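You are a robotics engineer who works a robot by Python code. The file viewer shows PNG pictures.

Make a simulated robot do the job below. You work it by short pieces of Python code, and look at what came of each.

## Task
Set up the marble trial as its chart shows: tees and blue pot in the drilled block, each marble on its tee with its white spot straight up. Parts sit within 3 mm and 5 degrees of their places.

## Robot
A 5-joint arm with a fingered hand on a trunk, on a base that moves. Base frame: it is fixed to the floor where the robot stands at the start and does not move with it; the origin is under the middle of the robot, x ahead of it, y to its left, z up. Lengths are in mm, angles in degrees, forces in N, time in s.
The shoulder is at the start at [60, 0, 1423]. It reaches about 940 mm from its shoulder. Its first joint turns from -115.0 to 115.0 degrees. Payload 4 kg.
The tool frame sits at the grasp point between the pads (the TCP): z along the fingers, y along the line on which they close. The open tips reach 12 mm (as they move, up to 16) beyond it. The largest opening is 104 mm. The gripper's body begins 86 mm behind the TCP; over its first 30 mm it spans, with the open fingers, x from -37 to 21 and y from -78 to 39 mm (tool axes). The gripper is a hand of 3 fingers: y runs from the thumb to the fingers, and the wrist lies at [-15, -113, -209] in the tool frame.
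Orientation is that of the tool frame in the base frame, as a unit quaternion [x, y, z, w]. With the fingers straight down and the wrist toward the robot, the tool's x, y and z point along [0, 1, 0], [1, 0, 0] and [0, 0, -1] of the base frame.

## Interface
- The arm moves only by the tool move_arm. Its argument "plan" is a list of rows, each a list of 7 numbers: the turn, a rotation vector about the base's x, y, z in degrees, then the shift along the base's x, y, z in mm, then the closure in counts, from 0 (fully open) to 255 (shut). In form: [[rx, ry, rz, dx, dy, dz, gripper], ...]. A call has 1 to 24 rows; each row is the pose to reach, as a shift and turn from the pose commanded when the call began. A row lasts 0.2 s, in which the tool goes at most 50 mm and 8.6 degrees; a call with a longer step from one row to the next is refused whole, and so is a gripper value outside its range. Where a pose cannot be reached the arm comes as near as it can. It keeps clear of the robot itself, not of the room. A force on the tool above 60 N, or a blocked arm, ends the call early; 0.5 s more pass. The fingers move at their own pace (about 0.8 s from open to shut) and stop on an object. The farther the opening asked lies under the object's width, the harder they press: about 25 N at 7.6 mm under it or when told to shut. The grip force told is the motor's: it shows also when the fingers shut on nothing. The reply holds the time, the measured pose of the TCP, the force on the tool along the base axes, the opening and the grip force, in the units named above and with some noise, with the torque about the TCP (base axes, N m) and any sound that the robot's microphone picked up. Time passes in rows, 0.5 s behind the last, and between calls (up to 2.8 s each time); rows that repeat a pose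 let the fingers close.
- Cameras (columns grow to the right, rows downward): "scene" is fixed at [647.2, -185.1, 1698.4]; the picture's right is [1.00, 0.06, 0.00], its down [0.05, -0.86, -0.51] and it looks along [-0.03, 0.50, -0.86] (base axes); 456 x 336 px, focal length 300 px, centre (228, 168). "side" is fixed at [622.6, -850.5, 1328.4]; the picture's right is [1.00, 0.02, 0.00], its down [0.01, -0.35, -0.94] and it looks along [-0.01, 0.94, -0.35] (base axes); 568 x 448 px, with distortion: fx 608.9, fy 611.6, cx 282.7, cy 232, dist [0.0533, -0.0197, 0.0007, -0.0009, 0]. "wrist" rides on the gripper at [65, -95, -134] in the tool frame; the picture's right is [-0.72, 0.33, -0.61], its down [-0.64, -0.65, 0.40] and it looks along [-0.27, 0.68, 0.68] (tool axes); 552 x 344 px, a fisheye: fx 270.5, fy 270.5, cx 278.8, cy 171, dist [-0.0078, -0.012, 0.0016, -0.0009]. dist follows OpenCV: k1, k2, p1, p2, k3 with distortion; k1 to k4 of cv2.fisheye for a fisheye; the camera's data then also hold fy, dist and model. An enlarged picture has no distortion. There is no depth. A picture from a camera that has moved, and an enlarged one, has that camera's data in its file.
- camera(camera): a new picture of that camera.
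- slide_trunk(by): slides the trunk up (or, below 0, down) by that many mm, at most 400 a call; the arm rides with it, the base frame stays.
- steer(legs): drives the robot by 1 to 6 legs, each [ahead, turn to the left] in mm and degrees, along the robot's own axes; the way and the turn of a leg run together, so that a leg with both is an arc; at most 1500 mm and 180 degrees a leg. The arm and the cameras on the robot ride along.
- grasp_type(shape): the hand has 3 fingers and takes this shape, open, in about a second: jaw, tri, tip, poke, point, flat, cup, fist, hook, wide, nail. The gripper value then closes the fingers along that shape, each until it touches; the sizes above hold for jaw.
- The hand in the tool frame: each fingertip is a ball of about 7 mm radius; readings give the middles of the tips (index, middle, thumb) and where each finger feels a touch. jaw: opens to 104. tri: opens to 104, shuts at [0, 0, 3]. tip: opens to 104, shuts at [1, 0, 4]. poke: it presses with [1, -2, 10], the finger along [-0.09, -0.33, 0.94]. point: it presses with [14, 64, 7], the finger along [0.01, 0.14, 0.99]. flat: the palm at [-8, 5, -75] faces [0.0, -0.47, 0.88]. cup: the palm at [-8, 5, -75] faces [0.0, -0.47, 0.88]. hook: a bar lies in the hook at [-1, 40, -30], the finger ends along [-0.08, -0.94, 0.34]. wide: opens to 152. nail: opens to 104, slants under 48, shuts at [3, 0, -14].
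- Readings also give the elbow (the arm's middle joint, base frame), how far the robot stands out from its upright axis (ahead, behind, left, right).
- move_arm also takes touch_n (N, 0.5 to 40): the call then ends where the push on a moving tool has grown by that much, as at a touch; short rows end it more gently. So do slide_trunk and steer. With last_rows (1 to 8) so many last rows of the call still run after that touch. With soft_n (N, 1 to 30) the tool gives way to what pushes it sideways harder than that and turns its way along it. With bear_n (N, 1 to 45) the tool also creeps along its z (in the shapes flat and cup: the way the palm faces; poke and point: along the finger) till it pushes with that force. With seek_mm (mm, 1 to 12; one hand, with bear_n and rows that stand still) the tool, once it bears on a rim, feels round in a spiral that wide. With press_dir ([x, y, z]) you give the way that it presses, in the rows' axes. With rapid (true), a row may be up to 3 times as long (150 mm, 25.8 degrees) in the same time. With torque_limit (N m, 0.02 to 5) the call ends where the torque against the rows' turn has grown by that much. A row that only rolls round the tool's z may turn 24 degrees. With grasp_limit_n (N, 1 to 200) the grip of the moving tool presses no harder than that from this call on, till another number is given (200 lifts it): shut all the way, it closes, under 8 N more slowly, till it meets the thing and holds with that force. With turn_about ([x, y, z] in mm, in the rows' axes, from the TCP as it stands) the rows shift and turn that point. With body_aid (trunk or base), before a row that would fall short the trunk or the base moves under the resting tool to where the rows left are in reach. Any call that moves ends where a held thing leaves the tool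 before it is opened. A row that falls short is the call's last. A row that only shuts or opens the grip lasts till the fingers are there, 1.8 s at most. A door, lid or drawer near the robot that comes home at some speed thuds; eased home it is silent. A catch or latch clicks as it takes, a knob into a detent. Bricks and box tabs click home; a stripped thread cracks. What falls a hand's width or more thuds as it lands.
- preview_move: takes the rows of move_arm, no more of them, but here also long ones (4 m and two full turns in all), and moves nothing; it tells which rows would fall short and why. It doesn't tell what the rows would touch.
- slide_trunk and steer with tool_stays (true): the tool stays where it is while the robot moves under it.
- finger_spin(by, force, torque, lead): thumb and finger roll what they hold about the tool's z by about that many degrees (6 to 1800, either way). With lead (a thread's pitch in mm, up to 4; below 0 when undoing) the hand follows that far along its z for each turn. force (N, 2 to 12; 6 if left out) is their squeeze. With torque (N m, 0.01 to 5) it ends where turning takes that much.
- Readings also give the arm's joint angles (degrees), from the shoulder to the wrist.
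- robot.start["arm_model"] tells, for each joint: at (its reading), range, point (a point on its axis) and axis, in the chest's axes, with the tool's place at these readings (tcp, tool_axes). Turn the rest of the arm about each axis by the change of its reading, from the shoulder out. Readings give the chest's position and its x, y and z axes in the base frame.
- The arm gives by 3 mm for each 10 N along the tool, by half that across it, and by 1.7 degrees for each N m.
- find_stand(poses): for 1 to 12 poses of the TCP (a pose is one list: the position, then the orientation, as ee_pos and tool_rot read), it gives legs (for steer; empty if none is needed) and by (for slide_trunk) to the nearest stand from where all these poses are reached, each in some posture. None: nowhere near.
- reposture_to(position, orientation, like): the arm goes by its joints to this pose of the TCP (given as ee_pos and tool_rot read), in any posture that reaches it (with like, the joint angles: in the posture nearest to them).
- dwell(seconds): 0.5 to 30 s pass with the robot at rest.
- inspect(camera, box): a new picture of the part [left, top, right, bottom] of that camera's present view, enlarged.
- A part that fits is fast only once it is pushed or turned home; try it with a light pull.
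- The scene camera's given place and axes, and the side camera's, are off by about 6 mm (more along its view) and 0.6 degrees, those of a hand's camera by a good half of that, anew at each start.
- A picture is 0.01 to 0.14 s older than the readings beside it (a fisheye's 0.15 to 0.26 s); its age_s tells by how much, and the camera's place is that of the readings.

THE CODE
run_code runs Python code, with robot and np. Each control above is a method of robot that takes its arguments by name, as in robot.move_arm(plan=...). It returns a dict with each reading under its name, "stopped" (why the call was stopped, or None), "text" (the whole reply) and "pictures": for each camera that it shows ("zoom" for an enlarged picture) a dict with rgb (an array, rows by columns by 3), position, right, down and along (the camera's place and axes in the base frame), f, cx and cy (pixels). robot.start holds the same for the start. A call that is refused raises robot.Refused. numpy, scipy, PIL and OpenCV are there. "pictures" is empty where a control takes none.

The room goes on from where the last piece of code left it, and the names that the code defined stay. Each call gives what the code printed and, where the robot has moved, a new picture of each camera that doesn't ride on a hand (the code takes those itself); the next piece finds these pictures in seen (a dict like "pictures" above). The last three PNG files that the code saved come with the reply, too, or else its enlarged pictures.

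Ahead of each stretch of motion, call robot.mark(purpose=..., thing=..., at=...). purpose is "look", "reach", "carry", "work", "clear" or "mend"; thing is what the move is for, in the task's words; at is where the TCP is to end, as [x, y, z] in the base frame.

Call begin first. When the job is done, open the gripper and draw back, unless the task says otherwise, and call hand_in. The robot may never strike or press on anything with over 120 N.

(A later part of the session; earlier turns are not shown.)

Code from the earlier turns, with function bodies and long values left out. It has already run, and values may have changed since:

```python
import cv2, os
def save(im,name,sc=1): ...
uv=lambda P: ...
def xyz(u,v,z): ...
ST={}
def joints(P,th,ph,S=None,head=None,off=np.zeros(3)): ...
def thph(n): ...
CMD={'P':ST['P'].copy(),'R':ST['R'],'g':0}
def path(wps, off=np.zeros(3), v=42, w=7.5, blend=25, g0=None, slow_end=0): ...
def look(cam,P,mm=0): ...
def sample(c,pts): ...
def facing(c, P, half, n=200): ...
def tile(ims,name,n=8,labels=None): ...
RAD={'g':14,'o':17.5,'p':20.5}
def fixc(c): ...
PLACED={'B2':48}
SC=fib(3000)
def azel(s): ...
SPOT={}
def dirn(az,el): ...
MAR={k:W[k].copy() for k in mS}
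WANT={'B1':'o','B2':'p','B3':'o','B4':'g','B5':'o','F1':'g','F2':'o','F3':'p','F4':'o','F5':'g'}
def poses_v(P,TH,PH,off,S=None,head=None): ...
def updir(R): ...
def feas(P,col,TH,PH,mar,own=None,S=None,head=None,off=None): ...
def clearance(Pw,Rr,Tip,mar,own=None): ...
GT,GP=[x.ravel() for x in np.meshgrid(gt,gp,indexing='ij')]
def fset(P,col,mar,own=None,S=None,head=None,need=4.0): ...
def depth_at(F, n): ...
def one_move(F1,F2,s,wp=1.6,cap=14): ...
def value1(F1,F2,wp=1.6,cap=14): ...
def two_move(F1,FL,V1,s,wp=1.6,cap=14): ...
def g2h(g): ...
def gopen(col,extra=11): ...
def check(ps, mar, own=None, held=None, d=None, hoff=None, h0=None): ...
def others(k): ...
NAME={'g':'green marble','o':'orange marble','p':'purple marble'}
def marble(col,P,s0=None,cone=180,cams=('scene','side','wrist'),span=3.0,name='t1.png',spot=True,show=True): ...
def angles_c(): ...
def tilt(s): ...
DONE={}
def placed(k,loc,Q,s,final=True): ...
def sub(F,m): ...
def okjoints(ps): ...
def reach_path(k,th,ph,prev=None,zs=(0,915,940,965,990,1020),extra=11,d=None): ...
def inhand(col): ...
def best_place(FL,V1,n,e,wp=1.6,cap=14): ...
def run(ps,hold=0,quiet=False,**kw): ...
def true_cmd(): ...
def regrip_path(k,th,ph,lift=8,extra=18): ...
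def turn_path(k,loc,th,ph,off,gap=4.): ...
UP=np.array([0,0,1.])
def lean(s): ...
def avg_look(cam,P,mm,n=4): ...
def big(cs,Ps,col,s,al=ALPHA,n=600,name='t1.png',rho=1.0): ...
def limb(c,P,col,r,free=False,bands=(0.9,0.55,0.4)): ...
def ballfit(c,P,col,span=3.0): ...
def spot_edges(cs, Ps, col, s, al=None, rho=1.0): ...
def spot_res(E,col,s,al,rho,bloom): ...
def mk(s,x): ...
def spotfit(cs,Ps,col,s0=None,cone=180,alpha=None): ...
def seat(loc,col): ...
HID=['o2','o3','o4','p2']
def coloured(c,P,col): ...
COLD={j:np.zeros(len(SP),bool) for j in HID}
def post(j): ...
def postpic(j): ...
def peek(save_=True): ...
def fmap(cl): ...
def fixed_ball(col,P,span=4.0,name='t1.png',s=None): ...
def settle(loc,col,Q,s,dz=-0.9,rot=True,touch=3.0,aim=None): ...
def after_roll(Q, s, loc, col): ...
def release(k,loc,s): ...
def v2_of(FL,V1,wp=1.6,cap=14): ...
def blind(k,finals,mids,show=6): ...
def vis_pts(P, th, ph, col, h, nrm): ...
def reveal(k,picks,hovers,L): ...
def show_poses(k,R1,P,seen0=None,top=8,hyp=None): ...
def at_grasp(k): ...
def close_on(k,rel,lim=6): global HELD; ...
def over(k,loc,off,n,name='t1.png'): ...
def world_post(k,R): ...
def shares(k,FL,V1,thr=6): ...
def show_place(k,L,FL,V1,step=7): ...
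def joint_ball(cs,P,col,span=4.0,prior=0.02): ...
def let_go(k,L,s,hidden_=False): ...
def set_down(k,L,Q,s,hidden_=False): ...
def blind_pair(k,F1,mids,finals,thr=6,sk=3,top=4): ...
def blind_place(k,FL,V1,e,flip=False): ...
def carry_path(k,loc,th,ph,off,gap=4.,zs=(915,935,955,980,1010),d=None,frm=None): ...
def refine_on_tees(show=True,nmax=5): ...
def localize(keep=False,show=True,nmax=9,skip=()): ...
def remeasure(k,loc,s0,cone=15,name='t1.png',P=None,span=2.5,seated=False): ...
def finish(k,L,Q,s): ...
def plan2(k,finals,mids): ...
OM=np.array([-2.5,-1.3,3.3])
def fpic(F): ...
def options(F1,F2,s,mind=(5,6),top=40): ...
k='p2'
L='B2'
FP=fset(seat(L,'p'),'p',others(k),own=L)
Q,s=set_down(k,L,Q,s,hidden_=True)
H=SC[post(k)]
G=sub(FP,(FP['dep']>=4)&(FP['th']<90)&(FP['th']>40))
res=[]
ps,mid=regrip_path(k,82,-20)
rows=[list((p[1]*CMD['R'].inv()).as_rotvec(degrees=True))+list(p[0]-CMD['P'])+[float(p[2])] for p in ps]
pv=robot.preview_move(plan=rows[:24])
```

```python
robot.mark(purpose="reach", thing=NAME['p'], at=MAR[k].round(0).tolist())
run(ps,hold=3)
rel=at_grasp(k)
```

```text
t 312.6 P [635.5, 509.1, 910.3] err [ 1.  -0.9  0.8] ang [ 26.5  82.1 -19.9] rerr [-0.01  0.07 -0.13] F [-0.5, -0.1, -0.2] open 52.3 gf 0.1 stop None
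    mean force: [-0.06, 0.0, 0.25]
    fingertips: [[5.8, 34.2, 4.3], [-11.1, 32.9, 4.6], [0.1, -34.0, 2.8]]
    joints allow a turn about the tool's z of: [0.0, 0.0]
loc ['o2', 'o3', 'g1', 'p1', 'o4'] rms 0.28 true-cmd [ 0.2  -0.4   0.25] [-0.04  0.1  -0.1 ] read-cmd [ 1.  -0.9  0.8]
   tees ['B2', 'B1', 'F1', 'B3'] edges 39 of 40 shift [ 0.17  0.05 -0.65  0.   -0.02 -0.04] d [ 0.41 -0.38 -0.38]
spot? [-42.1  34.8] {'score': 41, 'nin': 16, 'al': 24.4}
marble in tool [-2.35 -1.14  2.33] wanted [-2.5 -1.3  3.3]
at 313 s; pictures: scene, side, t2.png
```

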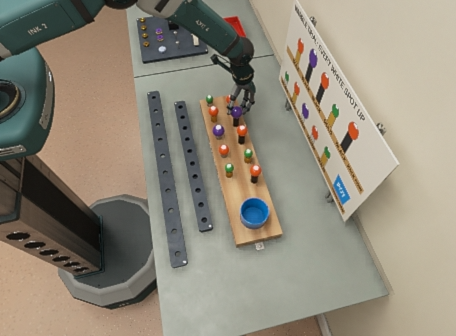

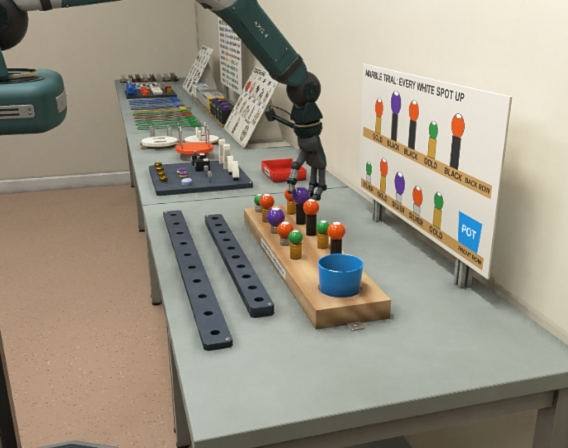

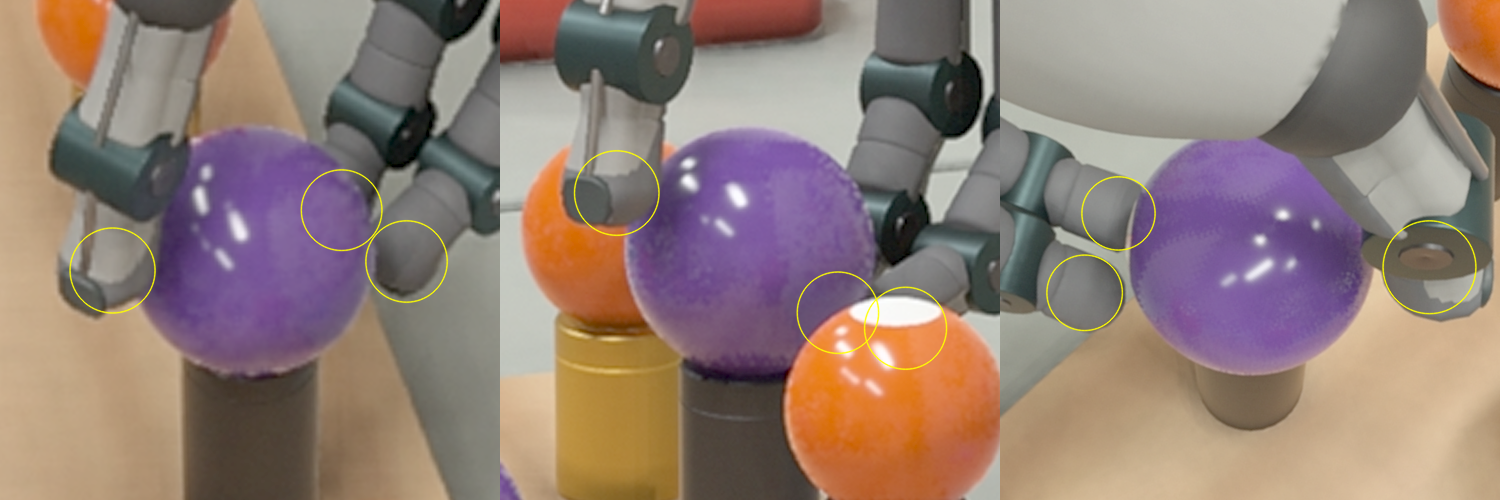

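```python
cs=[look(c,MAR[k],RAD['p']*2.6) for c in('scene','side','wrist')]
Ps=[]
for c in cs:
    f=ballfit(c,MAR[k],'p',2.0); C=fixc(c)['position']; Pi=C+(f[0]-C)*np.linalg.norm(MAR[k]-C)/np.linalg.norm(f[0]-C); Ps.append(Pi if f[1]>0.25 else MAR[k]); print(round(f[1],2),(Pi-MAR[k]).round(2))
    COLD[k]|=coloured(c,Ps[-1],'p')
H=SC[post(k)]; print(len(H),np.array([azel(h) for h in H]).min(0),np.array([azel(h) for h in H]).max(0))
s0,inf,_=spotfit(cs,Ps,'p',dirn(10,2),20); inf.pop('seen'); print(azel(s0),inf)
big(cs,Ps,'p',s0,n=520,name='t1.png')
save(cv2.resize(postpic(k),None,fx=2,fy=2),'t3.png')
print(thph(ST['Rv'].inv().apply(s0)))
```

```text
0.28 [ 0.39 -0.22 -0.2 ]
0.36 [ 0.13 -0.07 -0.23]
0.47 [-0.13 -0.14 -0.02]
58 [-8.1 -9.3] [47.3 12.3]
[ 4.9 17.2] {'score': 8, 'nin': 19, 'al': 24.5}
(9.340883841849383, -24.539311423909076)
at 313 s; pictures: t1.png, t3.png
```

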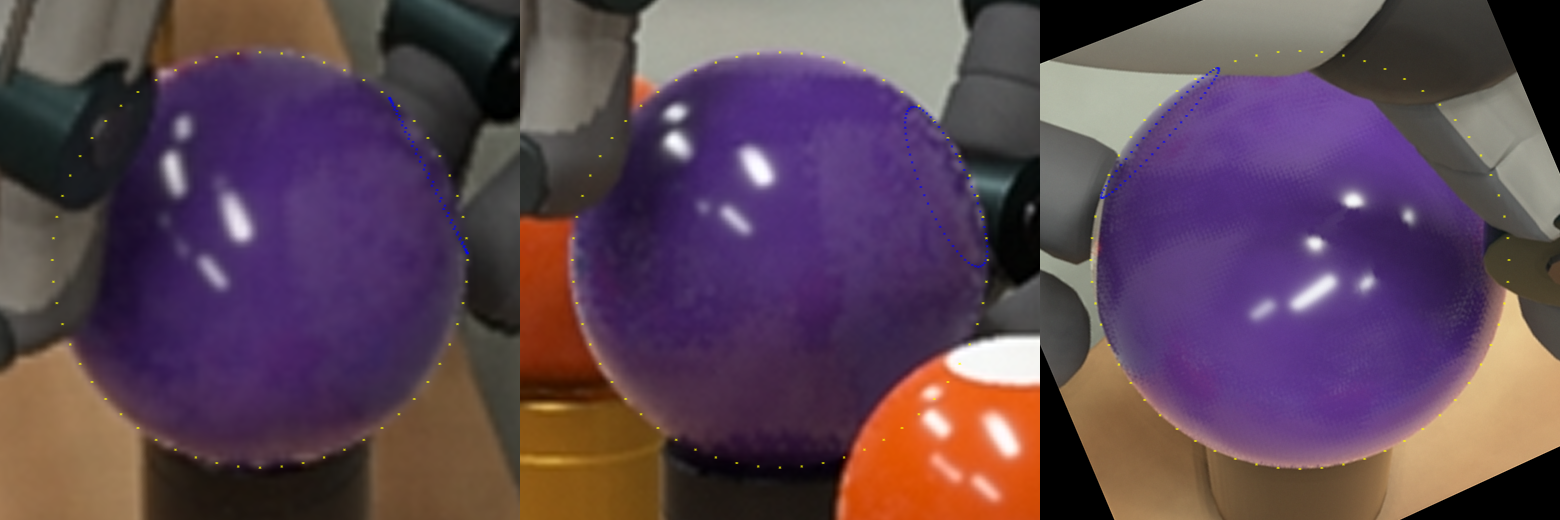

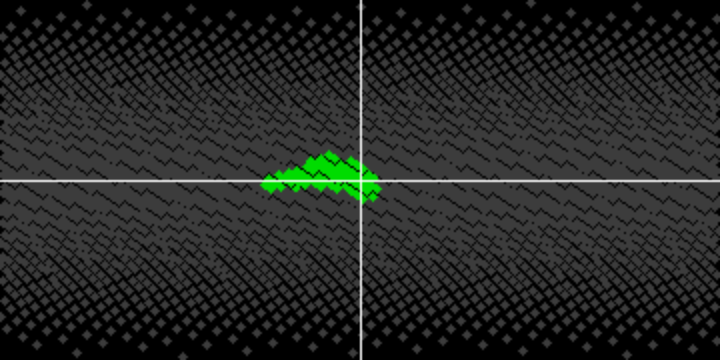

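```python
c=fixc(cs[2]); P=Ps[2]; D=np.linalg.norm(P-c['position']); d=(P-c['position'])/D
e1=np.cross(d,UP); e1/=np.linalg.norm(e1); e2=np.cross(d,e1)
a=np.radians(np.arange(120,250,0.25)); t=RAD['p']/np.sqrt(1-(RAD['p']/D)**2)+np.arange(-3,2,0.03)
rad=np.cos(a)[:,None]*e1+np.sin(a)[:,None]*e2
F=sample(c,P+rad[:,None,:]*t[None,:,None]).transpose(1,0,2)
im=(255*(F/255.)**0.6).astype(np.uint8); im=cv2.resize(im,None,fx=2.5,fy=2); 
for x in range(120,250,10): cv2.putText(im,str(x),(int((x-120)*10),20),0,0.5,(255,255,0),1); cv2.line(im,(int((x-120)*10),22),(int((x-120)*10),32),(255,255,0),1)
im[200,::6]=255
save(im,'t1.png')
for aa in (175,180,185,190):
    r_=np.cos(np.radians(aa))*e1+np.sin(np.radians(aa))*e2
    print(aa,[azel(-d*np.cos(np.radians(b))+r_*np.sin(np.radians(b))).tolist() for b in (90,95,100)])
```

```text
175 [[48.6, -2.2], [46.4, -6.7], [44.2, -11.2]]
180 [[44.1, 0.0], [41.9, -4.5], [39.7, -9.0]]
185 [[39.6, 2.2], [37.4, -2.3], [35.2, -6.8]]
190 [[35.1, 4.3], [32.9, -0.2], [30.8, -4.7]]
at 313 s; pictures: t1.png
```

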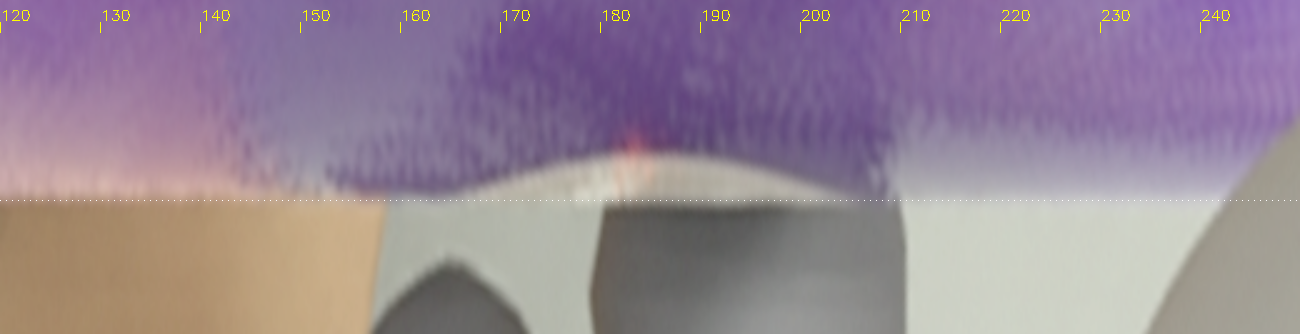

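```python
r_=np.cos(np.radians(186))*e1+np.sin(np.radians(186))*e2; b=np.degrees(np.arccos(RAD['p']/D))-15.4+24.4
s0=-d*np.cos(np.radians(b))+r_*np.sin(np.radians(b)); print(D,b,azel(s0))
s1,inf,_=spotfit(cs[2:],Ps[2:],'p',s0,5); inf.pop('seen'); print(azel(s1),inf)
print([ (j['range']) for j in robot.start['arm_model']['joints']] if 'joints' in robot.start['arm_model'] else robot.start['arm_model'].keys())
S2=seat('B2','p'); mar=others(k)
PH=np.array([32,36,40,44,48,52.])
for a_ in (-11,-8,-5,-2):
    cl_,_=feas(S2,'p',np.full(len(PH),float(a_)),PH,mar,'B2'); print(a_,cl_.round(1),np.round(joints(S2,a_,44,off=OM)))
PH=np.array([0,8,16,24.])
for a_ in (82,85,88,91,94):
    cl_,R_=feas(S2,'p',np.full(len(PH),float(a_)),PH,mar,'B2'); print(a_,cl_.round(1),np.round(joints(S2,a_,16,off=OM)),[np.round(thph(R.inv().apply(s0)),1).tolist() for R in R_])
```

```text
177.6122981488658 92.24872898800504 [37.7  0.6]
[38.2 -0.6] {'score': 6, 'nin': 13, 'al': 24.4}
dict_keys(['at', 'range', 'point', 'axis', 'slides', 'tcp', 'tool_axes'])
-11 [-1.9 -0.5  1.3  1.5 -0.2 -2. ] [  -5.   95.   89. -105.   44.]
-8 [0.9 2.2 3.8 5.3 3.5 1.6] [  -5.   93.   91. -102.   44.]
-5 [3.  4.1 5.2 6.4 7.3 5.4] [  -5.   91.   94. -100.   44.]
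-2 [3.9 4.9 6.  7.2 8.4 7.1] [ -5.  89.  96. -97.  44.]
82 [8.8 8.6 8.4 8.1] [-7. 68. 71. 32. 16.] [[-6.4, 29.5], [-6.4, 38.0], [-6.3, 46.5], [-6.3, 55.0]]
85 [7.7 7.6 7.4 7.3] [-7. 70. 67. 37. 16.] [[-3.8, 29.4], [-3.8, 37.9], [-3.7, 46.4], [-3.7, 54.8]]
88 [6.6 6.6 6.5 6.4] [-7. 73. 63. 43. 16.] [[-1.2, 29.3], [-1.2, 37.8], [-1.2, 46.3], [-1.1, 54.8]]
91 [5.5 5.5 5.5 5.5] [-7. 75. 58. 48. 16.] [[1.4, 29.3], [1.4, 37.8], [1.4, 46.3], [1.4, 54.8]]
94 [4.4 4.4 4.3 4.3] [-7. 78. 52. 54. 16.] [[4.1, 29.4], [4.0, 37.9], [4.0, 46.4], [4.0, 54.8]]
at 313 s; pictures: none, as the robot has not moved
```

```python
SPOT[k]=s0.copy()
DAVG=np.array([0.4,-0.2,-0.4])
ps,mid=regrip_path(k,88,15,lift=0,extra=11); print(len(ps),mid)
rows=[list((p[1]*CMD['R'].inv()).as_rotvec(degrees=True))+list(p[0]-CMD['P'])+[float(p[2])] for p in ps]
print(np.round(rows,1))
pv=robot.preview_move(plan=rows[:24]); print(pv['text'])
```

```text
regrip lift (35, -10) [16. 25. 25. 25. 25. 25. 25. 25. 17. 12.] 
   own [4. 6. 7. 7. 7. 6. 6. 7. 4. 3.]
10 7
[[  0.   -0.    0.2   5.4   5.4  13.8 127.1]
 [  1.7  -2.   -3.7   5.1   4.8  27.3 127.1]
 [  3.8  -4.1  -9.    1.5   0.9  33.8 127.1]
 [  5.4  -4.7 -14.9   0.9  -0.1  35.7 127.1]
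 [  5.9  -3.6 -20.8   1.3  -0.2  35.8 127.1]
 [  5.2  -1.1 -26.4   2.6  -0.1  35.1 127.1]
 [  3.5   2.1 -31.3   7.5   0.6  30.2 127.1]
 [  1.1   5.5 -35.9  13.3   1.4  21.6 127.1]
 [  0.3   6.6 -37.2   7.1   0.3   6.9 127.1]
 [  0.3   6.6 -37.1   2.8  -0.4   0.6 127.1]]
every row is in reach
fingertips at the last pose, as now bent (base frame): [[663.0, 519.0, 887.0], [665.0, 502.0, 887.0], [610.0, 504.0, 927.0]]
at 313 s; pictures: scene, side
```

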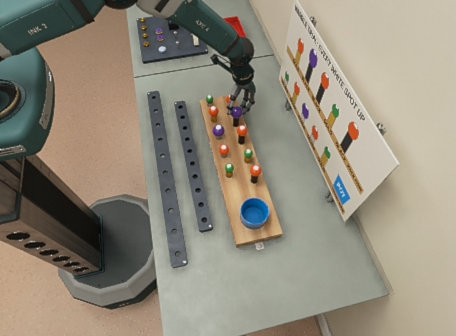

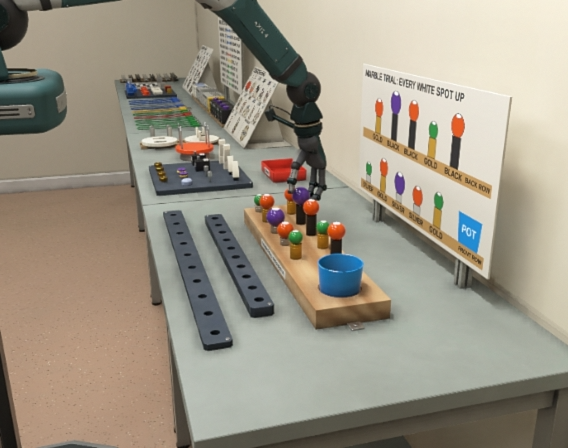

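```python
ps,mid=regrip_path(k,88,15,lift=0,extra=17); print(len(ps),mid)
rows=[list((p[1]*CMD['R'].inv()).as_rotvec(degrees=True))+list(p[0]-CMD['P'])+[float(p[2])] for p in ps]
print(np.round(rows,1))
if mid>=7 and np.abs(np.array(rows)[:,5]).max()<8:
    robot.mark(purpose="reach", thing=NAME['p'], at=MAR[k].round(0).tolist())
    run(ps,hold=2)
    rel=at_grasp(k)
```

```text
regrip lift (0, 0) [14. 16. 15. 15. 15. 14. 12. 12.] 
   own [4. 6. 6. 6. 6. 5. 4. 3.]
8 7
[[  0.1   0.5  -2.5   0.2   0.    0.1 111.9]
 [  0.3   1.5  -7.5   0.6   0.    0.2 111.9]
 [  0.4   2.7 -13.7   1.1   0.    0.3 111.9]
 [  0.5   3.8 -20.    1.6  -0.    0.4 111.9]
 [  0.5   4.9 -26.2   2.   -0.1   0.5 112.6]
 [  0.4   5.9 -32.5   2.5  -0.3   0.6 119.5]
 [  0.3   6.4 -35.9   2.7  -0.3   0.6 125.1]
 [  0.3   6.6 -37.1   2.8  -0.4   0.6 127.1]]
t 314.7 P [638.2, 509.4, 909.9] err [ 1.  -0.2 -0.2] ang [24.9 88.1 16. ] rerr [-0.02  0.14 -0.43] F [-0.9, -0.6, 0.0] open 52.4 gf 0.0 stop None
    mean force: [0.01, -0.01, -0.28]
    fingertips: [[5.5, 33.1, 3.7], [-11.1, 32.9, 4.6], [0.1, -34.0, 2.8]]
    joints allow a turn about the tool's z of: [0.0, 0.0]
loc ['o3', 'o2', 'g1', 'p1', 'o1', 'g2', 'o5'] rms 0.28 true-cmd [-0.53 -0.72 -0.47] [-0.2   0.1   0.22] read-cmd [ 1.  -0.2 -0.2]
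   tees ['B2', 'F2', 'F1', 'F4', 'B4'] edges 54 of 64 shift [ 0.08 -0.05 -0.08  0.03 -0.01 -0.02] d [-0.45 -0.7  -0.57]
marble in tool [-2.22 -0.65  2.65] wanted [-2.5 -1.3  3.3]
at 315 s; pictures: scene, side, t2.png
```

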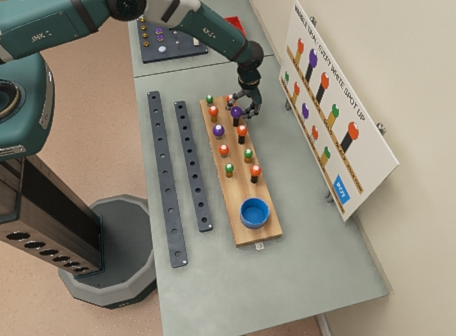

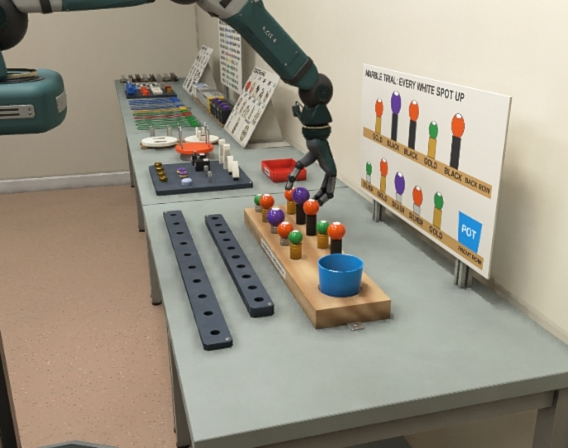

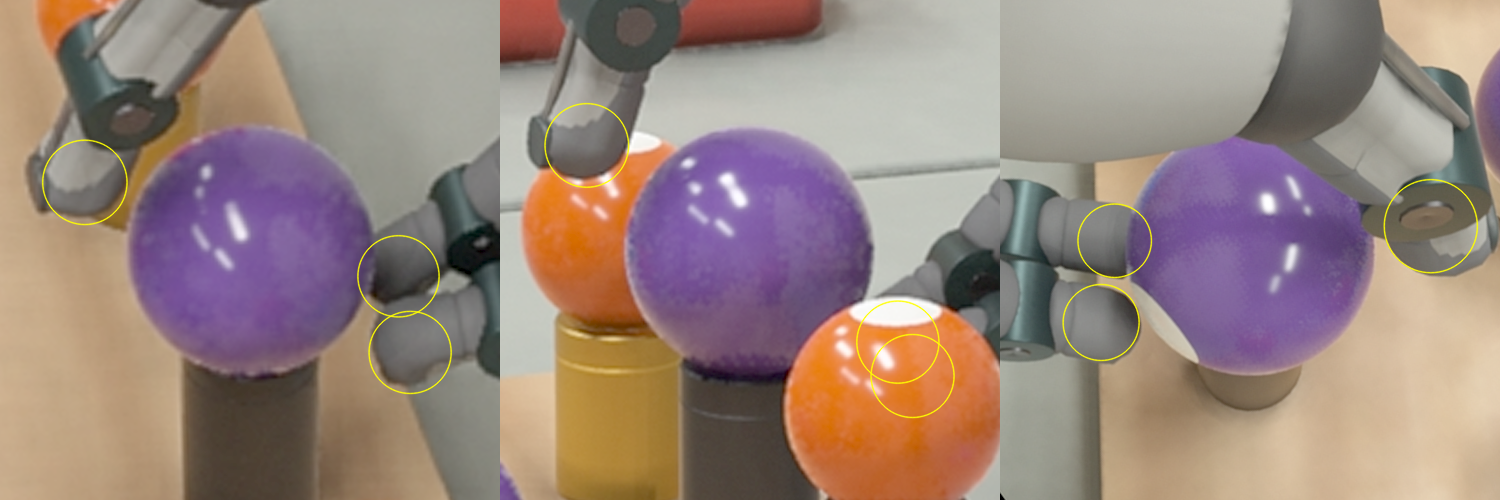

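```python
off,n=close_on(k,rel,lim=7)
th2,ph2=thph(n); print(th2,ph2,depth_at(FP,n[None]))
DAVG=np.array([1.0,-0.1,-0.6])
ps,mid=turn_path(k,L,th2,ph2,off); print(len(ps),mid)
```

```text
t 316.1 P [638.1, 509.5, 909.8] err [ 0.9 -0.1 -0.3] ang [24.9 88.1 16. ] rerr [-0.02  0.14 -0.43] F [0.1, 0.7, 0.4] open 35.8 gf 6.8 stop None
    mean force: [0.15, 0.18, -0.16]
    fingertips: [[5.2, 22.6, 4.0], [-11.2, 24.1, 4.5], [-0.8, -26.9, 3.0]]
    touch: [[4.7, 18.3, 4.2], [-10.0, 18.2, 2.9], [-1.1, -22.4, 3.7]]
    joints allow a turn about the tool's z of: [0.0, 0.0]
p at [633.43 505.59 908.07] q [('scene', 0.35), ('side', 0.41), ('wrist', 0.22)] miss [0.31, 0.21, 0.25] spot [38.4  3.1] {'score': 114, 'nin': 27, 'al': 24.4, 'rim': [0, 0, 36], 'res': 0.02}
turned 2.6
in tool [-3.25 -2.58  3.84]
1.5114653748689433 46.08927660941692 (array([8.71218175]), array([1.51146537]), array([46.08927661]))
turn (3, 0) [ 4.  7.  9.  9. 10. 10. 10. 10. 10. 10. 10. 10. 10. 10.  9.  9.  9.  7.]
18 5
at 316 s; pictures: scene, side, t1.png
```

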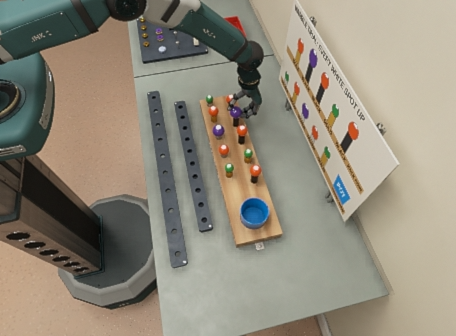

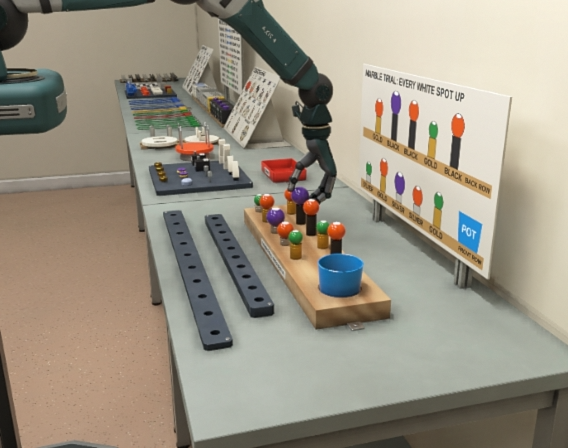

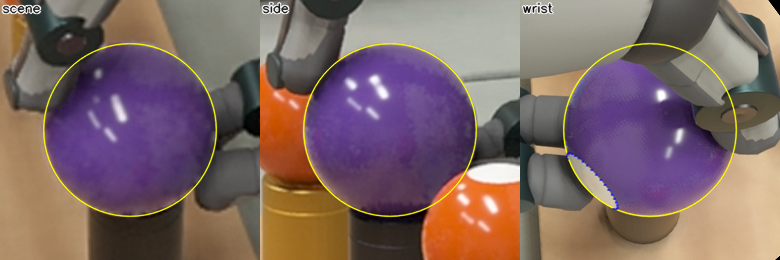

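```python
robot.mark(purpose="work", thing=NAME['p'], at=seat(L,'p').round(0).tolist())
run(ps,hold=3)
Q,s=over(k,L,off,n)
```

```text
t 320.6 P [635.0, 505.1, 917.0] err [ 1.1 -0.1 -0.8] ang [22.7  1.4 46.4] rerr [ 0.31  0.06 -0.18] F [0.3, 0.2, -0.5] open 36.1 gf 7.2 stop None
    mean force: [-0.04, -0.33, -0.49]
    fingertips: [[6.1, 22.0, 3.9], [-11.2, 24.1, 4.5], [-0.8, -26.9, 3.0]]
    touch: [[4.1, 18.9, 3.9], [-9.8, 19.1, 4.0], [-1.4, -22.0, 3.5]]
    joints allow a turn about the tool's z of: [0.0, 0.0]
    p2 on B2 off seat [0.91 0.46 6.29] info 25.0 [26, 101, 81] miss [0.0, 0.0, 0.3] marks 7 
      tilt [-0.6 -1.2] azel [-118.9   88.7] {'score': 525, 'nin': 79, 'al': 24.7, 'rim': [29, 27, 42], 'res': 0.12} {'scene': [-0.3, -2.5], 'side': [-0.1, -1.8], 'wrist': [-0.9, -0.8]}
      expected [-118.8   89.8] apart 1.1 centre vs hand [ 0.1 -0.1 -0.3]
at 321 s; pictures: scene, side, t1.png, t2.png
```

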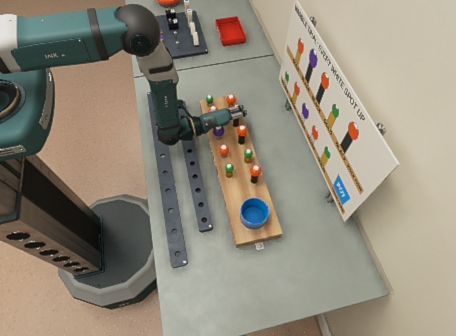

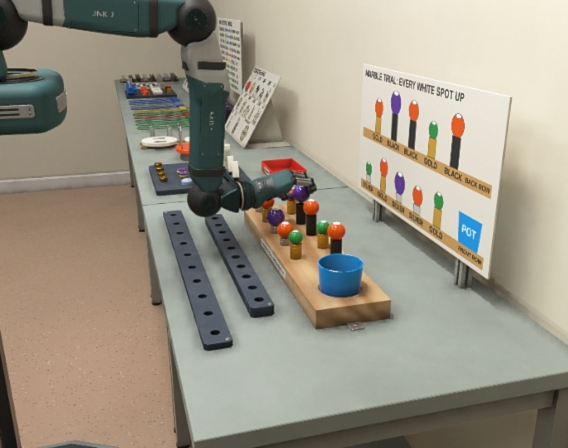

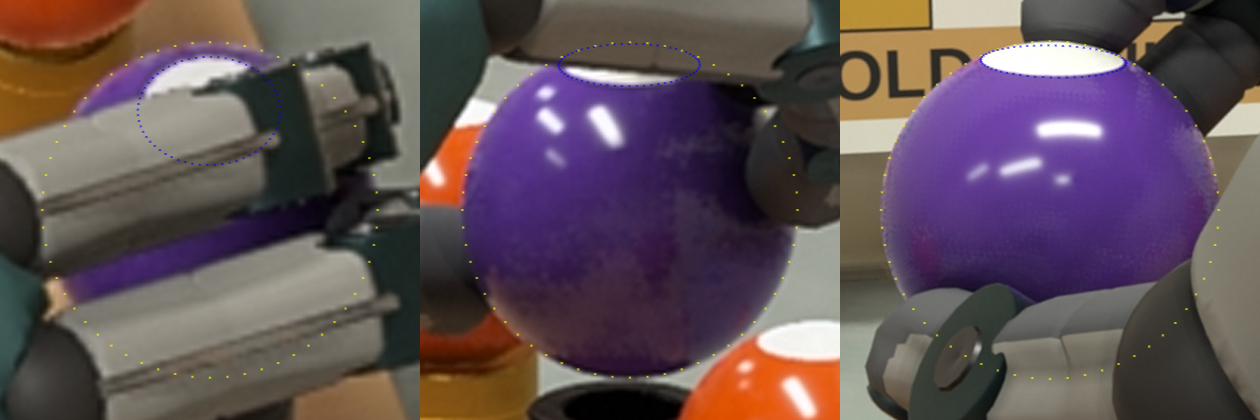

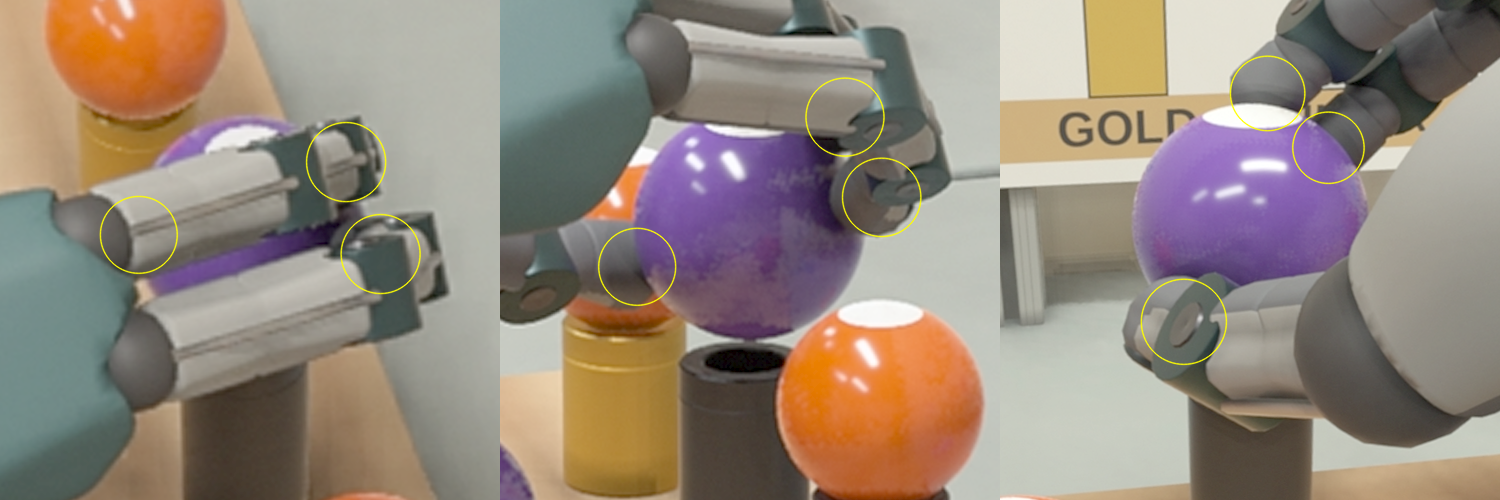

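```python
Q,s,rel_=finish(k,L,Q,s)
print(rel_, lean(s))
```

```text
to 2.3 45.0 [6. 2.]
t 322.2 P [634.6, 504.6, 910.8] err [ 1.6 -0.3  0. ] ang [22.7  2.4 45.2] rerr [ 0.16  0.2  -0.12] F [-0.6, 0.5, 1.5] open 36.1 gf 6.7 stop stopped in row 4: the force on the tool changed by as much as was asked; the commanded pose now lies on the row's line, as far along as the tool got
    mean force: [0.14, -0.12, 1.1]
    fingertips: [[6.1, 22.0, 3.9], [-11.2, 24.1, 4.5], [-0.8, -26.9, 3.0]]
    touch: [[5.4, 18.1, 3.9], [-10.3, 19.1, 4.1], [-1.0, -21.7, 3.4]]
    joints allow a turn about the tool's z of: [0.0, 0.0]
    stopped in row 4: the force on the tool changed by as much as was asked; the commanded pose now lies on the row's line, as far along as the tool got
    p2 on B2 off seat [-0.11  0.23  0.34] info 28.4 [20, 69, 80] miss [0.0, 0.0, 0.1] marks 7 
      tilt [ 0.  -0.1] azel [-87.   89.9] {'score': 276, 'nin': 68, 'al': 24.9, 'rim': [37, 42], 'res': 0.06} {'side': [0.6, -1.5], 'wrist': [-0.1, 0.1]}
after roll [ 0.1 -0.8]
    p2 on B2 off seat [-0.23  0.25  0.26] info 35.3 [25, 97, 89] miss [0.0, 0.0, 0.0] marks 7 
      tilt [ 0.8 -0.9] azel [-48.9  88.8] {'score': 291, 'nin': 69, 'al': 24.5, 'rim': [42, 41], 'res': 0.09} {'side': [0.8, -1.2], 'wrist': [0.5, 0.1]}
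LEAN 1.2
True 1.19849094069352
at 323 s; pictures: scene, side, t1.png, t2.png
```

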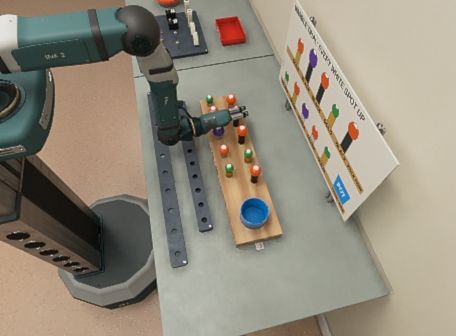

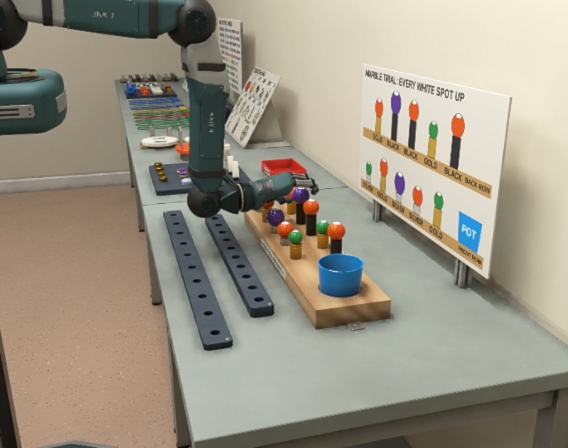

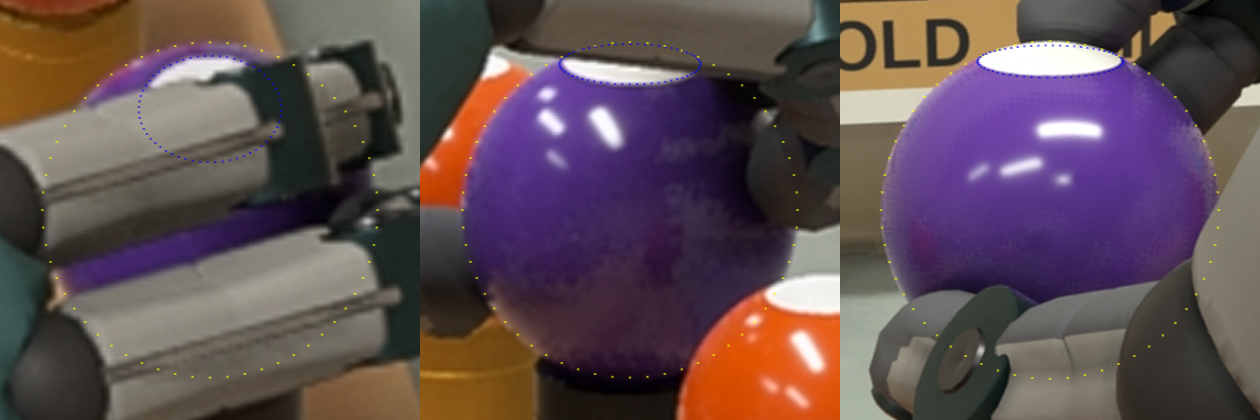

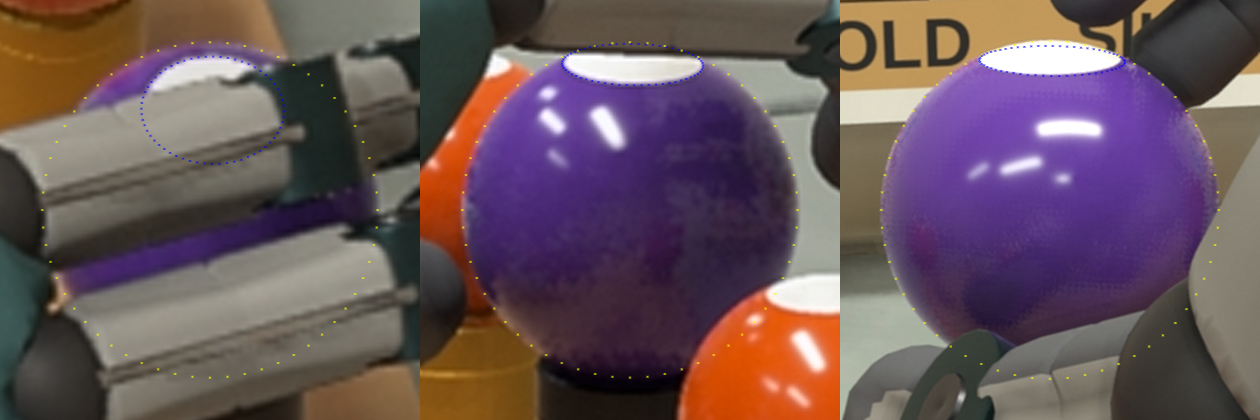

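```python
placed(k,L,Q,s); HID.remove(k)
def survey(locs,reps=3,name='t1.png'):
    out={}; ims=[]; lb=[]
    for loc in locs:
        j=DONE[loc]; col=j[0]; S0=seat(loc,col); T=[]; E=[]; Qs=[]
        for rep in range(reps):
            cs=[look(cam,S0,RAD[col]*4) for cam in('scene','side')]
            Qj,info,cnt=joint_ball(cs,S0,col,1.2); Ps=[]
            for c in cs:
                f=ballfit(c,Qj,col,1.2); C=fixc(c)['position']; Pi=C+(f[0]-C)*np.linalg.norm(Qj-C)/np.linalg.norm(f[0]-C)
                Ps.append(Pi if f[1]>0.3 and np.linalg.norm(Pi-Qj)<0.7 else Qj)
            sj,inf,_=spotfit(cs,Ps,col,UP,12); T.append(tilt(sj)); Qs.append(Qj-S0)
            E.append([tilt(spotfit([c],[P],col,sj,8)[0]) for c,P in zip(cs,Ps)])
        t_=np.mean(T,0); out[loc]=t_
        print(loc,j,'lean',np.hypot(*t_).round(1),'tilt',t_.round(1),'scene/side',np.mean(E,0).round(1).tolist(),'off seat',np.mean(Qs,0).round(2),'rim',inf.get('rim'),cnt)
        for c,P in zip(cs,Ps): ims.append(facing(fixc(c),P,RAD[col]*1.3,260)[0]); lb.append(loc)
    return out,ims,lb
o_,ims,lb=survey(['F5','B5','B4','F4','B3'])
tile(ims[:6],'t1.png',labels=lb[:6])
```

```text
F5 g3 lean 3.3 tilt [-1.4  3. ] scene/side [[-1.4, 3.3], [-1.1, 1.6]] off seat [-0.32 -0.24  0.18] rim [87, 44] [167, 151]
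B5 o5 lean 1.0 tilt [-1.   0.2] scene/side [[-1.1, 0.4], [-0.5, -0.8]] off seat [-0.24  0.08 -0.04] rim [87, 47] [154, 151]
B4 g2 lean 0.1 tilt [ 0.1 -0.1] scene/side [[0.2, 0.4], [-0.0, -1.4]] off seat [-0.11 -0.32  0.37] rim [83, 46] [153, 111]
F4 o1 lean 1.0 tilt [-0.7  0.7] scene/side [[-0.8, 0.9], [-0.1, -1.3]] off seat [ 0.13 -0.39  0.4 ] rim [85, 50] [146, 114]
B3 o4 lean 0.8 tilt [-0.6 -0.5] scene/side [[-0.8, -0.7], [-0.1, 0.4]] off seat [-0.26  0.68 -0.41] rim [86, 48] [115, 156]
at 323 s; pictures: t1.png
```

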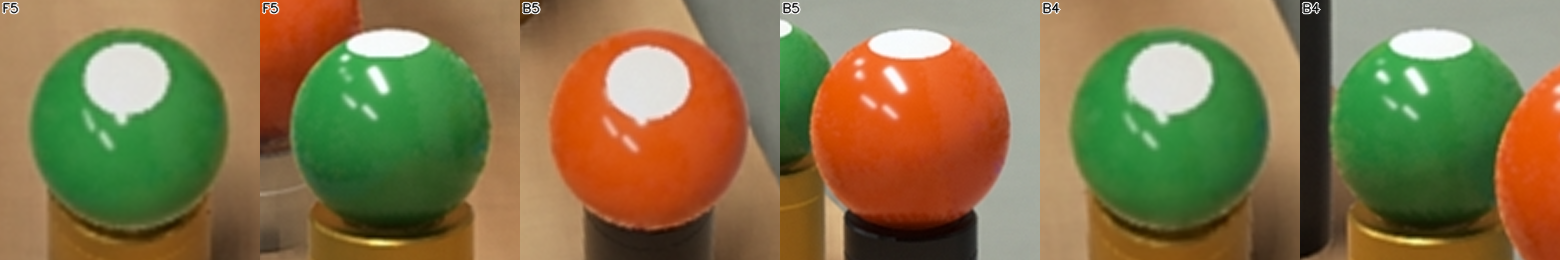

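```python
e=angles_c(); cur=CMD['P']+CMD['R'].apply(OM); g0=CMD['g']; u0=updir(CMD['R']); print(u0, uv(cur))
A=cur+u0*40; END=xyz(640,500,1010)
gw=gopen('p',17)
ps=path([(cur+u0*12,e[1],e[2],gw),(A,e[1]+3,e[2],gw),(A*0.6+END*0.4+[0,0,12],20,30,60),(END,42,0,0)],off=OM,blend=25,slow_end=3,v=40,w=7.0)
print(len(ps),okjoints(ps))
print(check(ps,others('p2'),own='B2',d=ST['d'])); print(check(ps,{'p2':MAR['p2']},own='B2',d=ST['d']))
print(np.round([p[3] for p in ps]).astype(int).tolist(),[round(p[2]) for p in ps])
rows=[list((p[1]*CMD['R'].inv()).as_rotvec(degrees=True))+list(p[0]-CMD['P'])+[float(p[2])] for p in ps]
print(robot.preview_move(plan=rows)['text'])
```

```text
[-0.50999845  0.17851855  0.8414468 ] [753.58536157 300.94995793 906.77789837]
14 True
[ 9. 10. 18. 25. 25. 25. 25. 25. 25. 25. 25. 25. 25. 25.]
[ 3.  9. 22. 25. 25. 25. 25. 25. 25. 25. 25. 25. 25. 25.]
[[-6, 84, 102, -93, 45], [-7, 77, 110, -90, 44], [-10, 72, 114, -86, 40], [-12, 67, 118, -80, 35], [-15, 62, 121, -74, 31], [-17, 58, 123, -68, 27], [-19, 55, 123, -62, 22], [-22, 52, 123, -56, 18], [-24, 49, 123, -50, 14], [-26, 47, 122, -44, 9], [-28, 45, 121, -38, 5], [-30, 44, 120, -34, 2], [-30, 44, 120, -32, 1], [-31, 43, 120, -31, 0]] [113, 108, 93, 79, 65, 54, 45, 36, 27, 18, 10, 4, 1, 0]
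every row is in reach
fingertips at the last pose, as now bent (base frame): [[486.0, 694.0, 1016.0], [499.0, 683.0, 1016.0], [446.0, 641.0, 1004.0]]
at 323 s; pictures: scene, side
```

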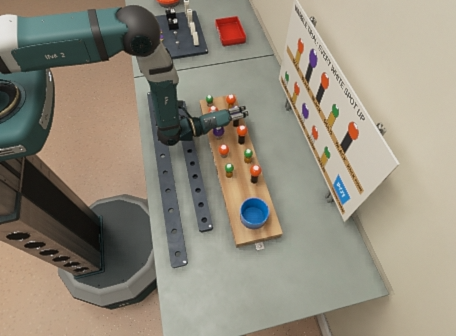

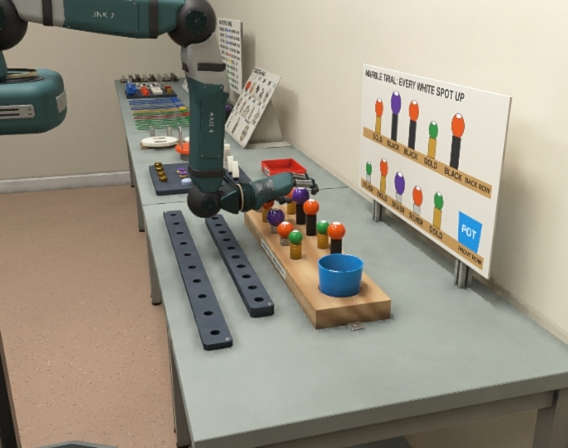

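```python
robot.mark(purpose="clear", thing=NAME['p'], at=ps[-1][0].round(0).tolist())
run(ps)
o_,ims,lb=survey(['B1','B2','B3','B4','B5','F1','F2','F3','F4','F5'])
tile(ims[0:10:2],'t1.png',labels=lb[0:10:2]); tile(ims[10::2],'t2.png',labels=lb[10::2])
print({l:(WANT[l],PLACED[l],DONE[l]) for l in sorted(WANT)})
```

```text
t 326.4 P [468.7, 665.5, 1012.8] err [ 1.9 -0.3 -0.7] ang [47.8 42.  -0.1] rerr [-0.07 -0.04 -0.22] F [0.1, 0.1, 0.5] open 98.8 gf 0.1 stop None
    fingertips: [[6.5, 59.0, 3.1], [-10.5, 59.2, 4.4], [1.5, -59.9, 1.8]]
    joints allow a turn about the tool's z of: [0.0, 0.0]
B1 o3 lean 1.9 tilt [0.  1.9] scene/side [[0.3, 2.2], [-0.3, 1.3]] off seat [ 0.19 -0.35  0.17] rim [64, 44] [129, 90]
B2 p2 lean 1.7 tilt [ 1.7 -0.2] scene/side [[1.9, -0.1], [1.3, -0.2]] off seat [-0.31  0.11  0.05] rim [77, 44] [129, 108]
B3 o4 lean 1.5 tilt [-1.   1.2] scene/side [[-1.1, 1.4], [-0.2, 0.3]] off seat [-0.31 -0.24 -0.1 ] rim [82, 46] [122, 156]
B4 g2 lean 0.1 tilt [ 0.1 -0.1] scene/side [[0.1, 0.3], [0.3, -1.3]] off seat [-0.11 -0.24  0.33] rim [85, 46] [157, 114]
B5 o5 lean 1.1 tilt [-1.1  0.2] scene/side [[-1.2, 0.4], [-0.5, -0.8]] off seat [-0.25  0.06 -0.04] rim [86, 46] [146, 151]
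F1 g1 lean 2.0 tilt [-2.   0.1] scene/side [[-2.0, 0.0], [-2.0, 0.2]] off seat [ 0.02  1.04 -0.07] rim [61, 40] [123, 80]
F2 o2 lean 1.9 tilt [0.  1.9] scene/side [[-0.1, 2.3], [0.4, 0.9]] off seat [-0.72 -0.06 -0.13] rim [78, 44] [112, 145]
F3 p1 lean 0.9 tilt [0.7 0.6] scene/side [[0.6, 0.7], [1.0, 0.4]] off seat [-0.06  0.22 -0.03] rim [81, 45] [76, 92]
F4 o1 lean 1.0 tilt [-0.8  0.6] scene/side [[-0.9, 0.9], [0.1, -1.0]] off seat [ 0.03 -0.18  0.23] rim [85, 49] [136, 116]
F5 g3 lean 3.3 tilt [-1.4  3. ] scene/side [[-1.3, 3.4], [-1.3, 1.5]] off seat [-0.25 -0.39  0.21] rim [87, 43] [158, 149]
{'B1': ('o', 32, 'o3'), 'B2': ('p', 48, 'p2'), 'B3': ('o', 48, 'o4'), 'B4': ('g', 32, 'g2'), 'B5': ('o', 48, 'o5'), 'F1': ('g', 16, 'g1'), 'F2': ('o', 32, 'o2'), 'F3': ('p', 16, 'p1'), 'F4': ('o', 16, 'o1'), 'F5': ('g', 32, 'g3')}
at 326 s; pictures: scene, side, t1.png, t2.png
```

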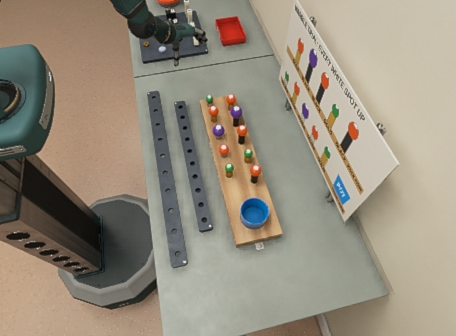

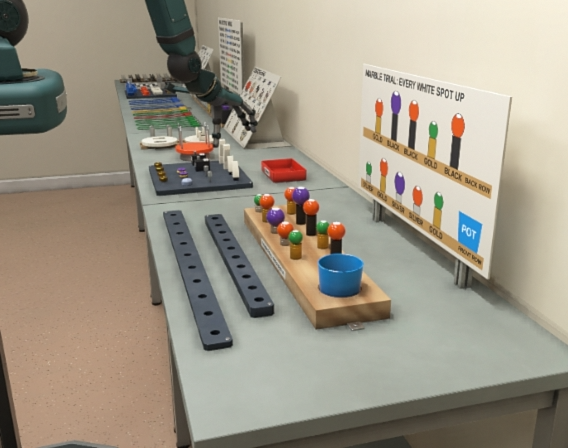

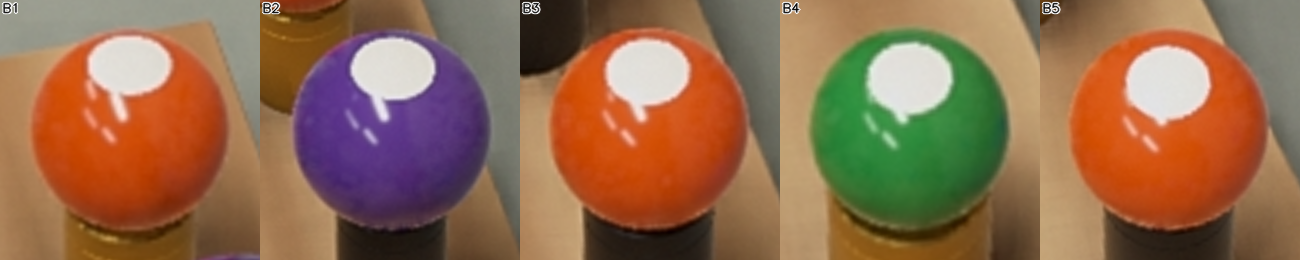

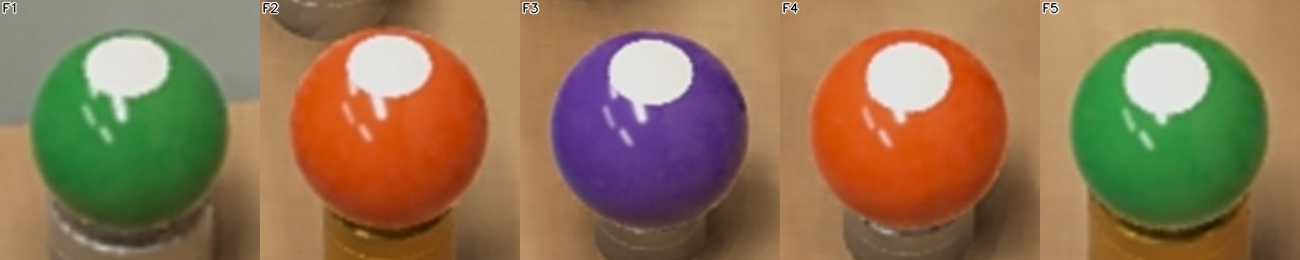

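```python
a=robot.inspect(camera='side',box=[355,55,520,285])['pictures']['zoom']['rgb']
b=robot.inspect(camera='side',box=[235,175,400,335])['pictures']['zoom']['rgb']
c_=robot.inspect(camera='scene',box=[180,85,300,255])['pictures']['zoom']['rgb']
rs=lambda im:cv2.resize(im,(int(im.shape[1]*700/im.shape[0]),700),interpolation=cv2.INTER_AREA)
save(np.hstack([rs(a),rs(b),rs(c_)]),'t1.png')
save(robot.camera(camera='wrist')['pictures']['wrist']['rgb'],'t2.png')
```

```text
at 326 s; pictures: t2.png
```

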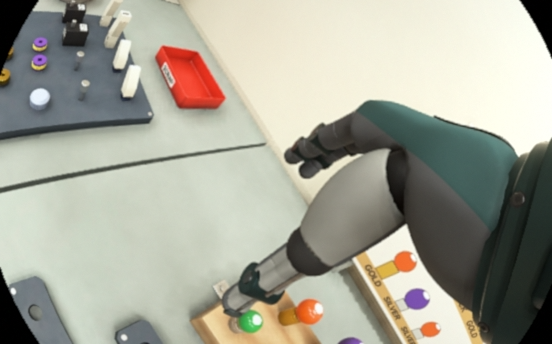

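```python
from PIL import Image
Image.fromarray(rs(a)).save('chart.png'); Image.fromarray(rs(b)).save('block_side.png'); Image.fromarray(rs(c_)).save('block_top.png')
```

```text
at 326 s; pictures: chart.png, block_side.png, block_top.png
```

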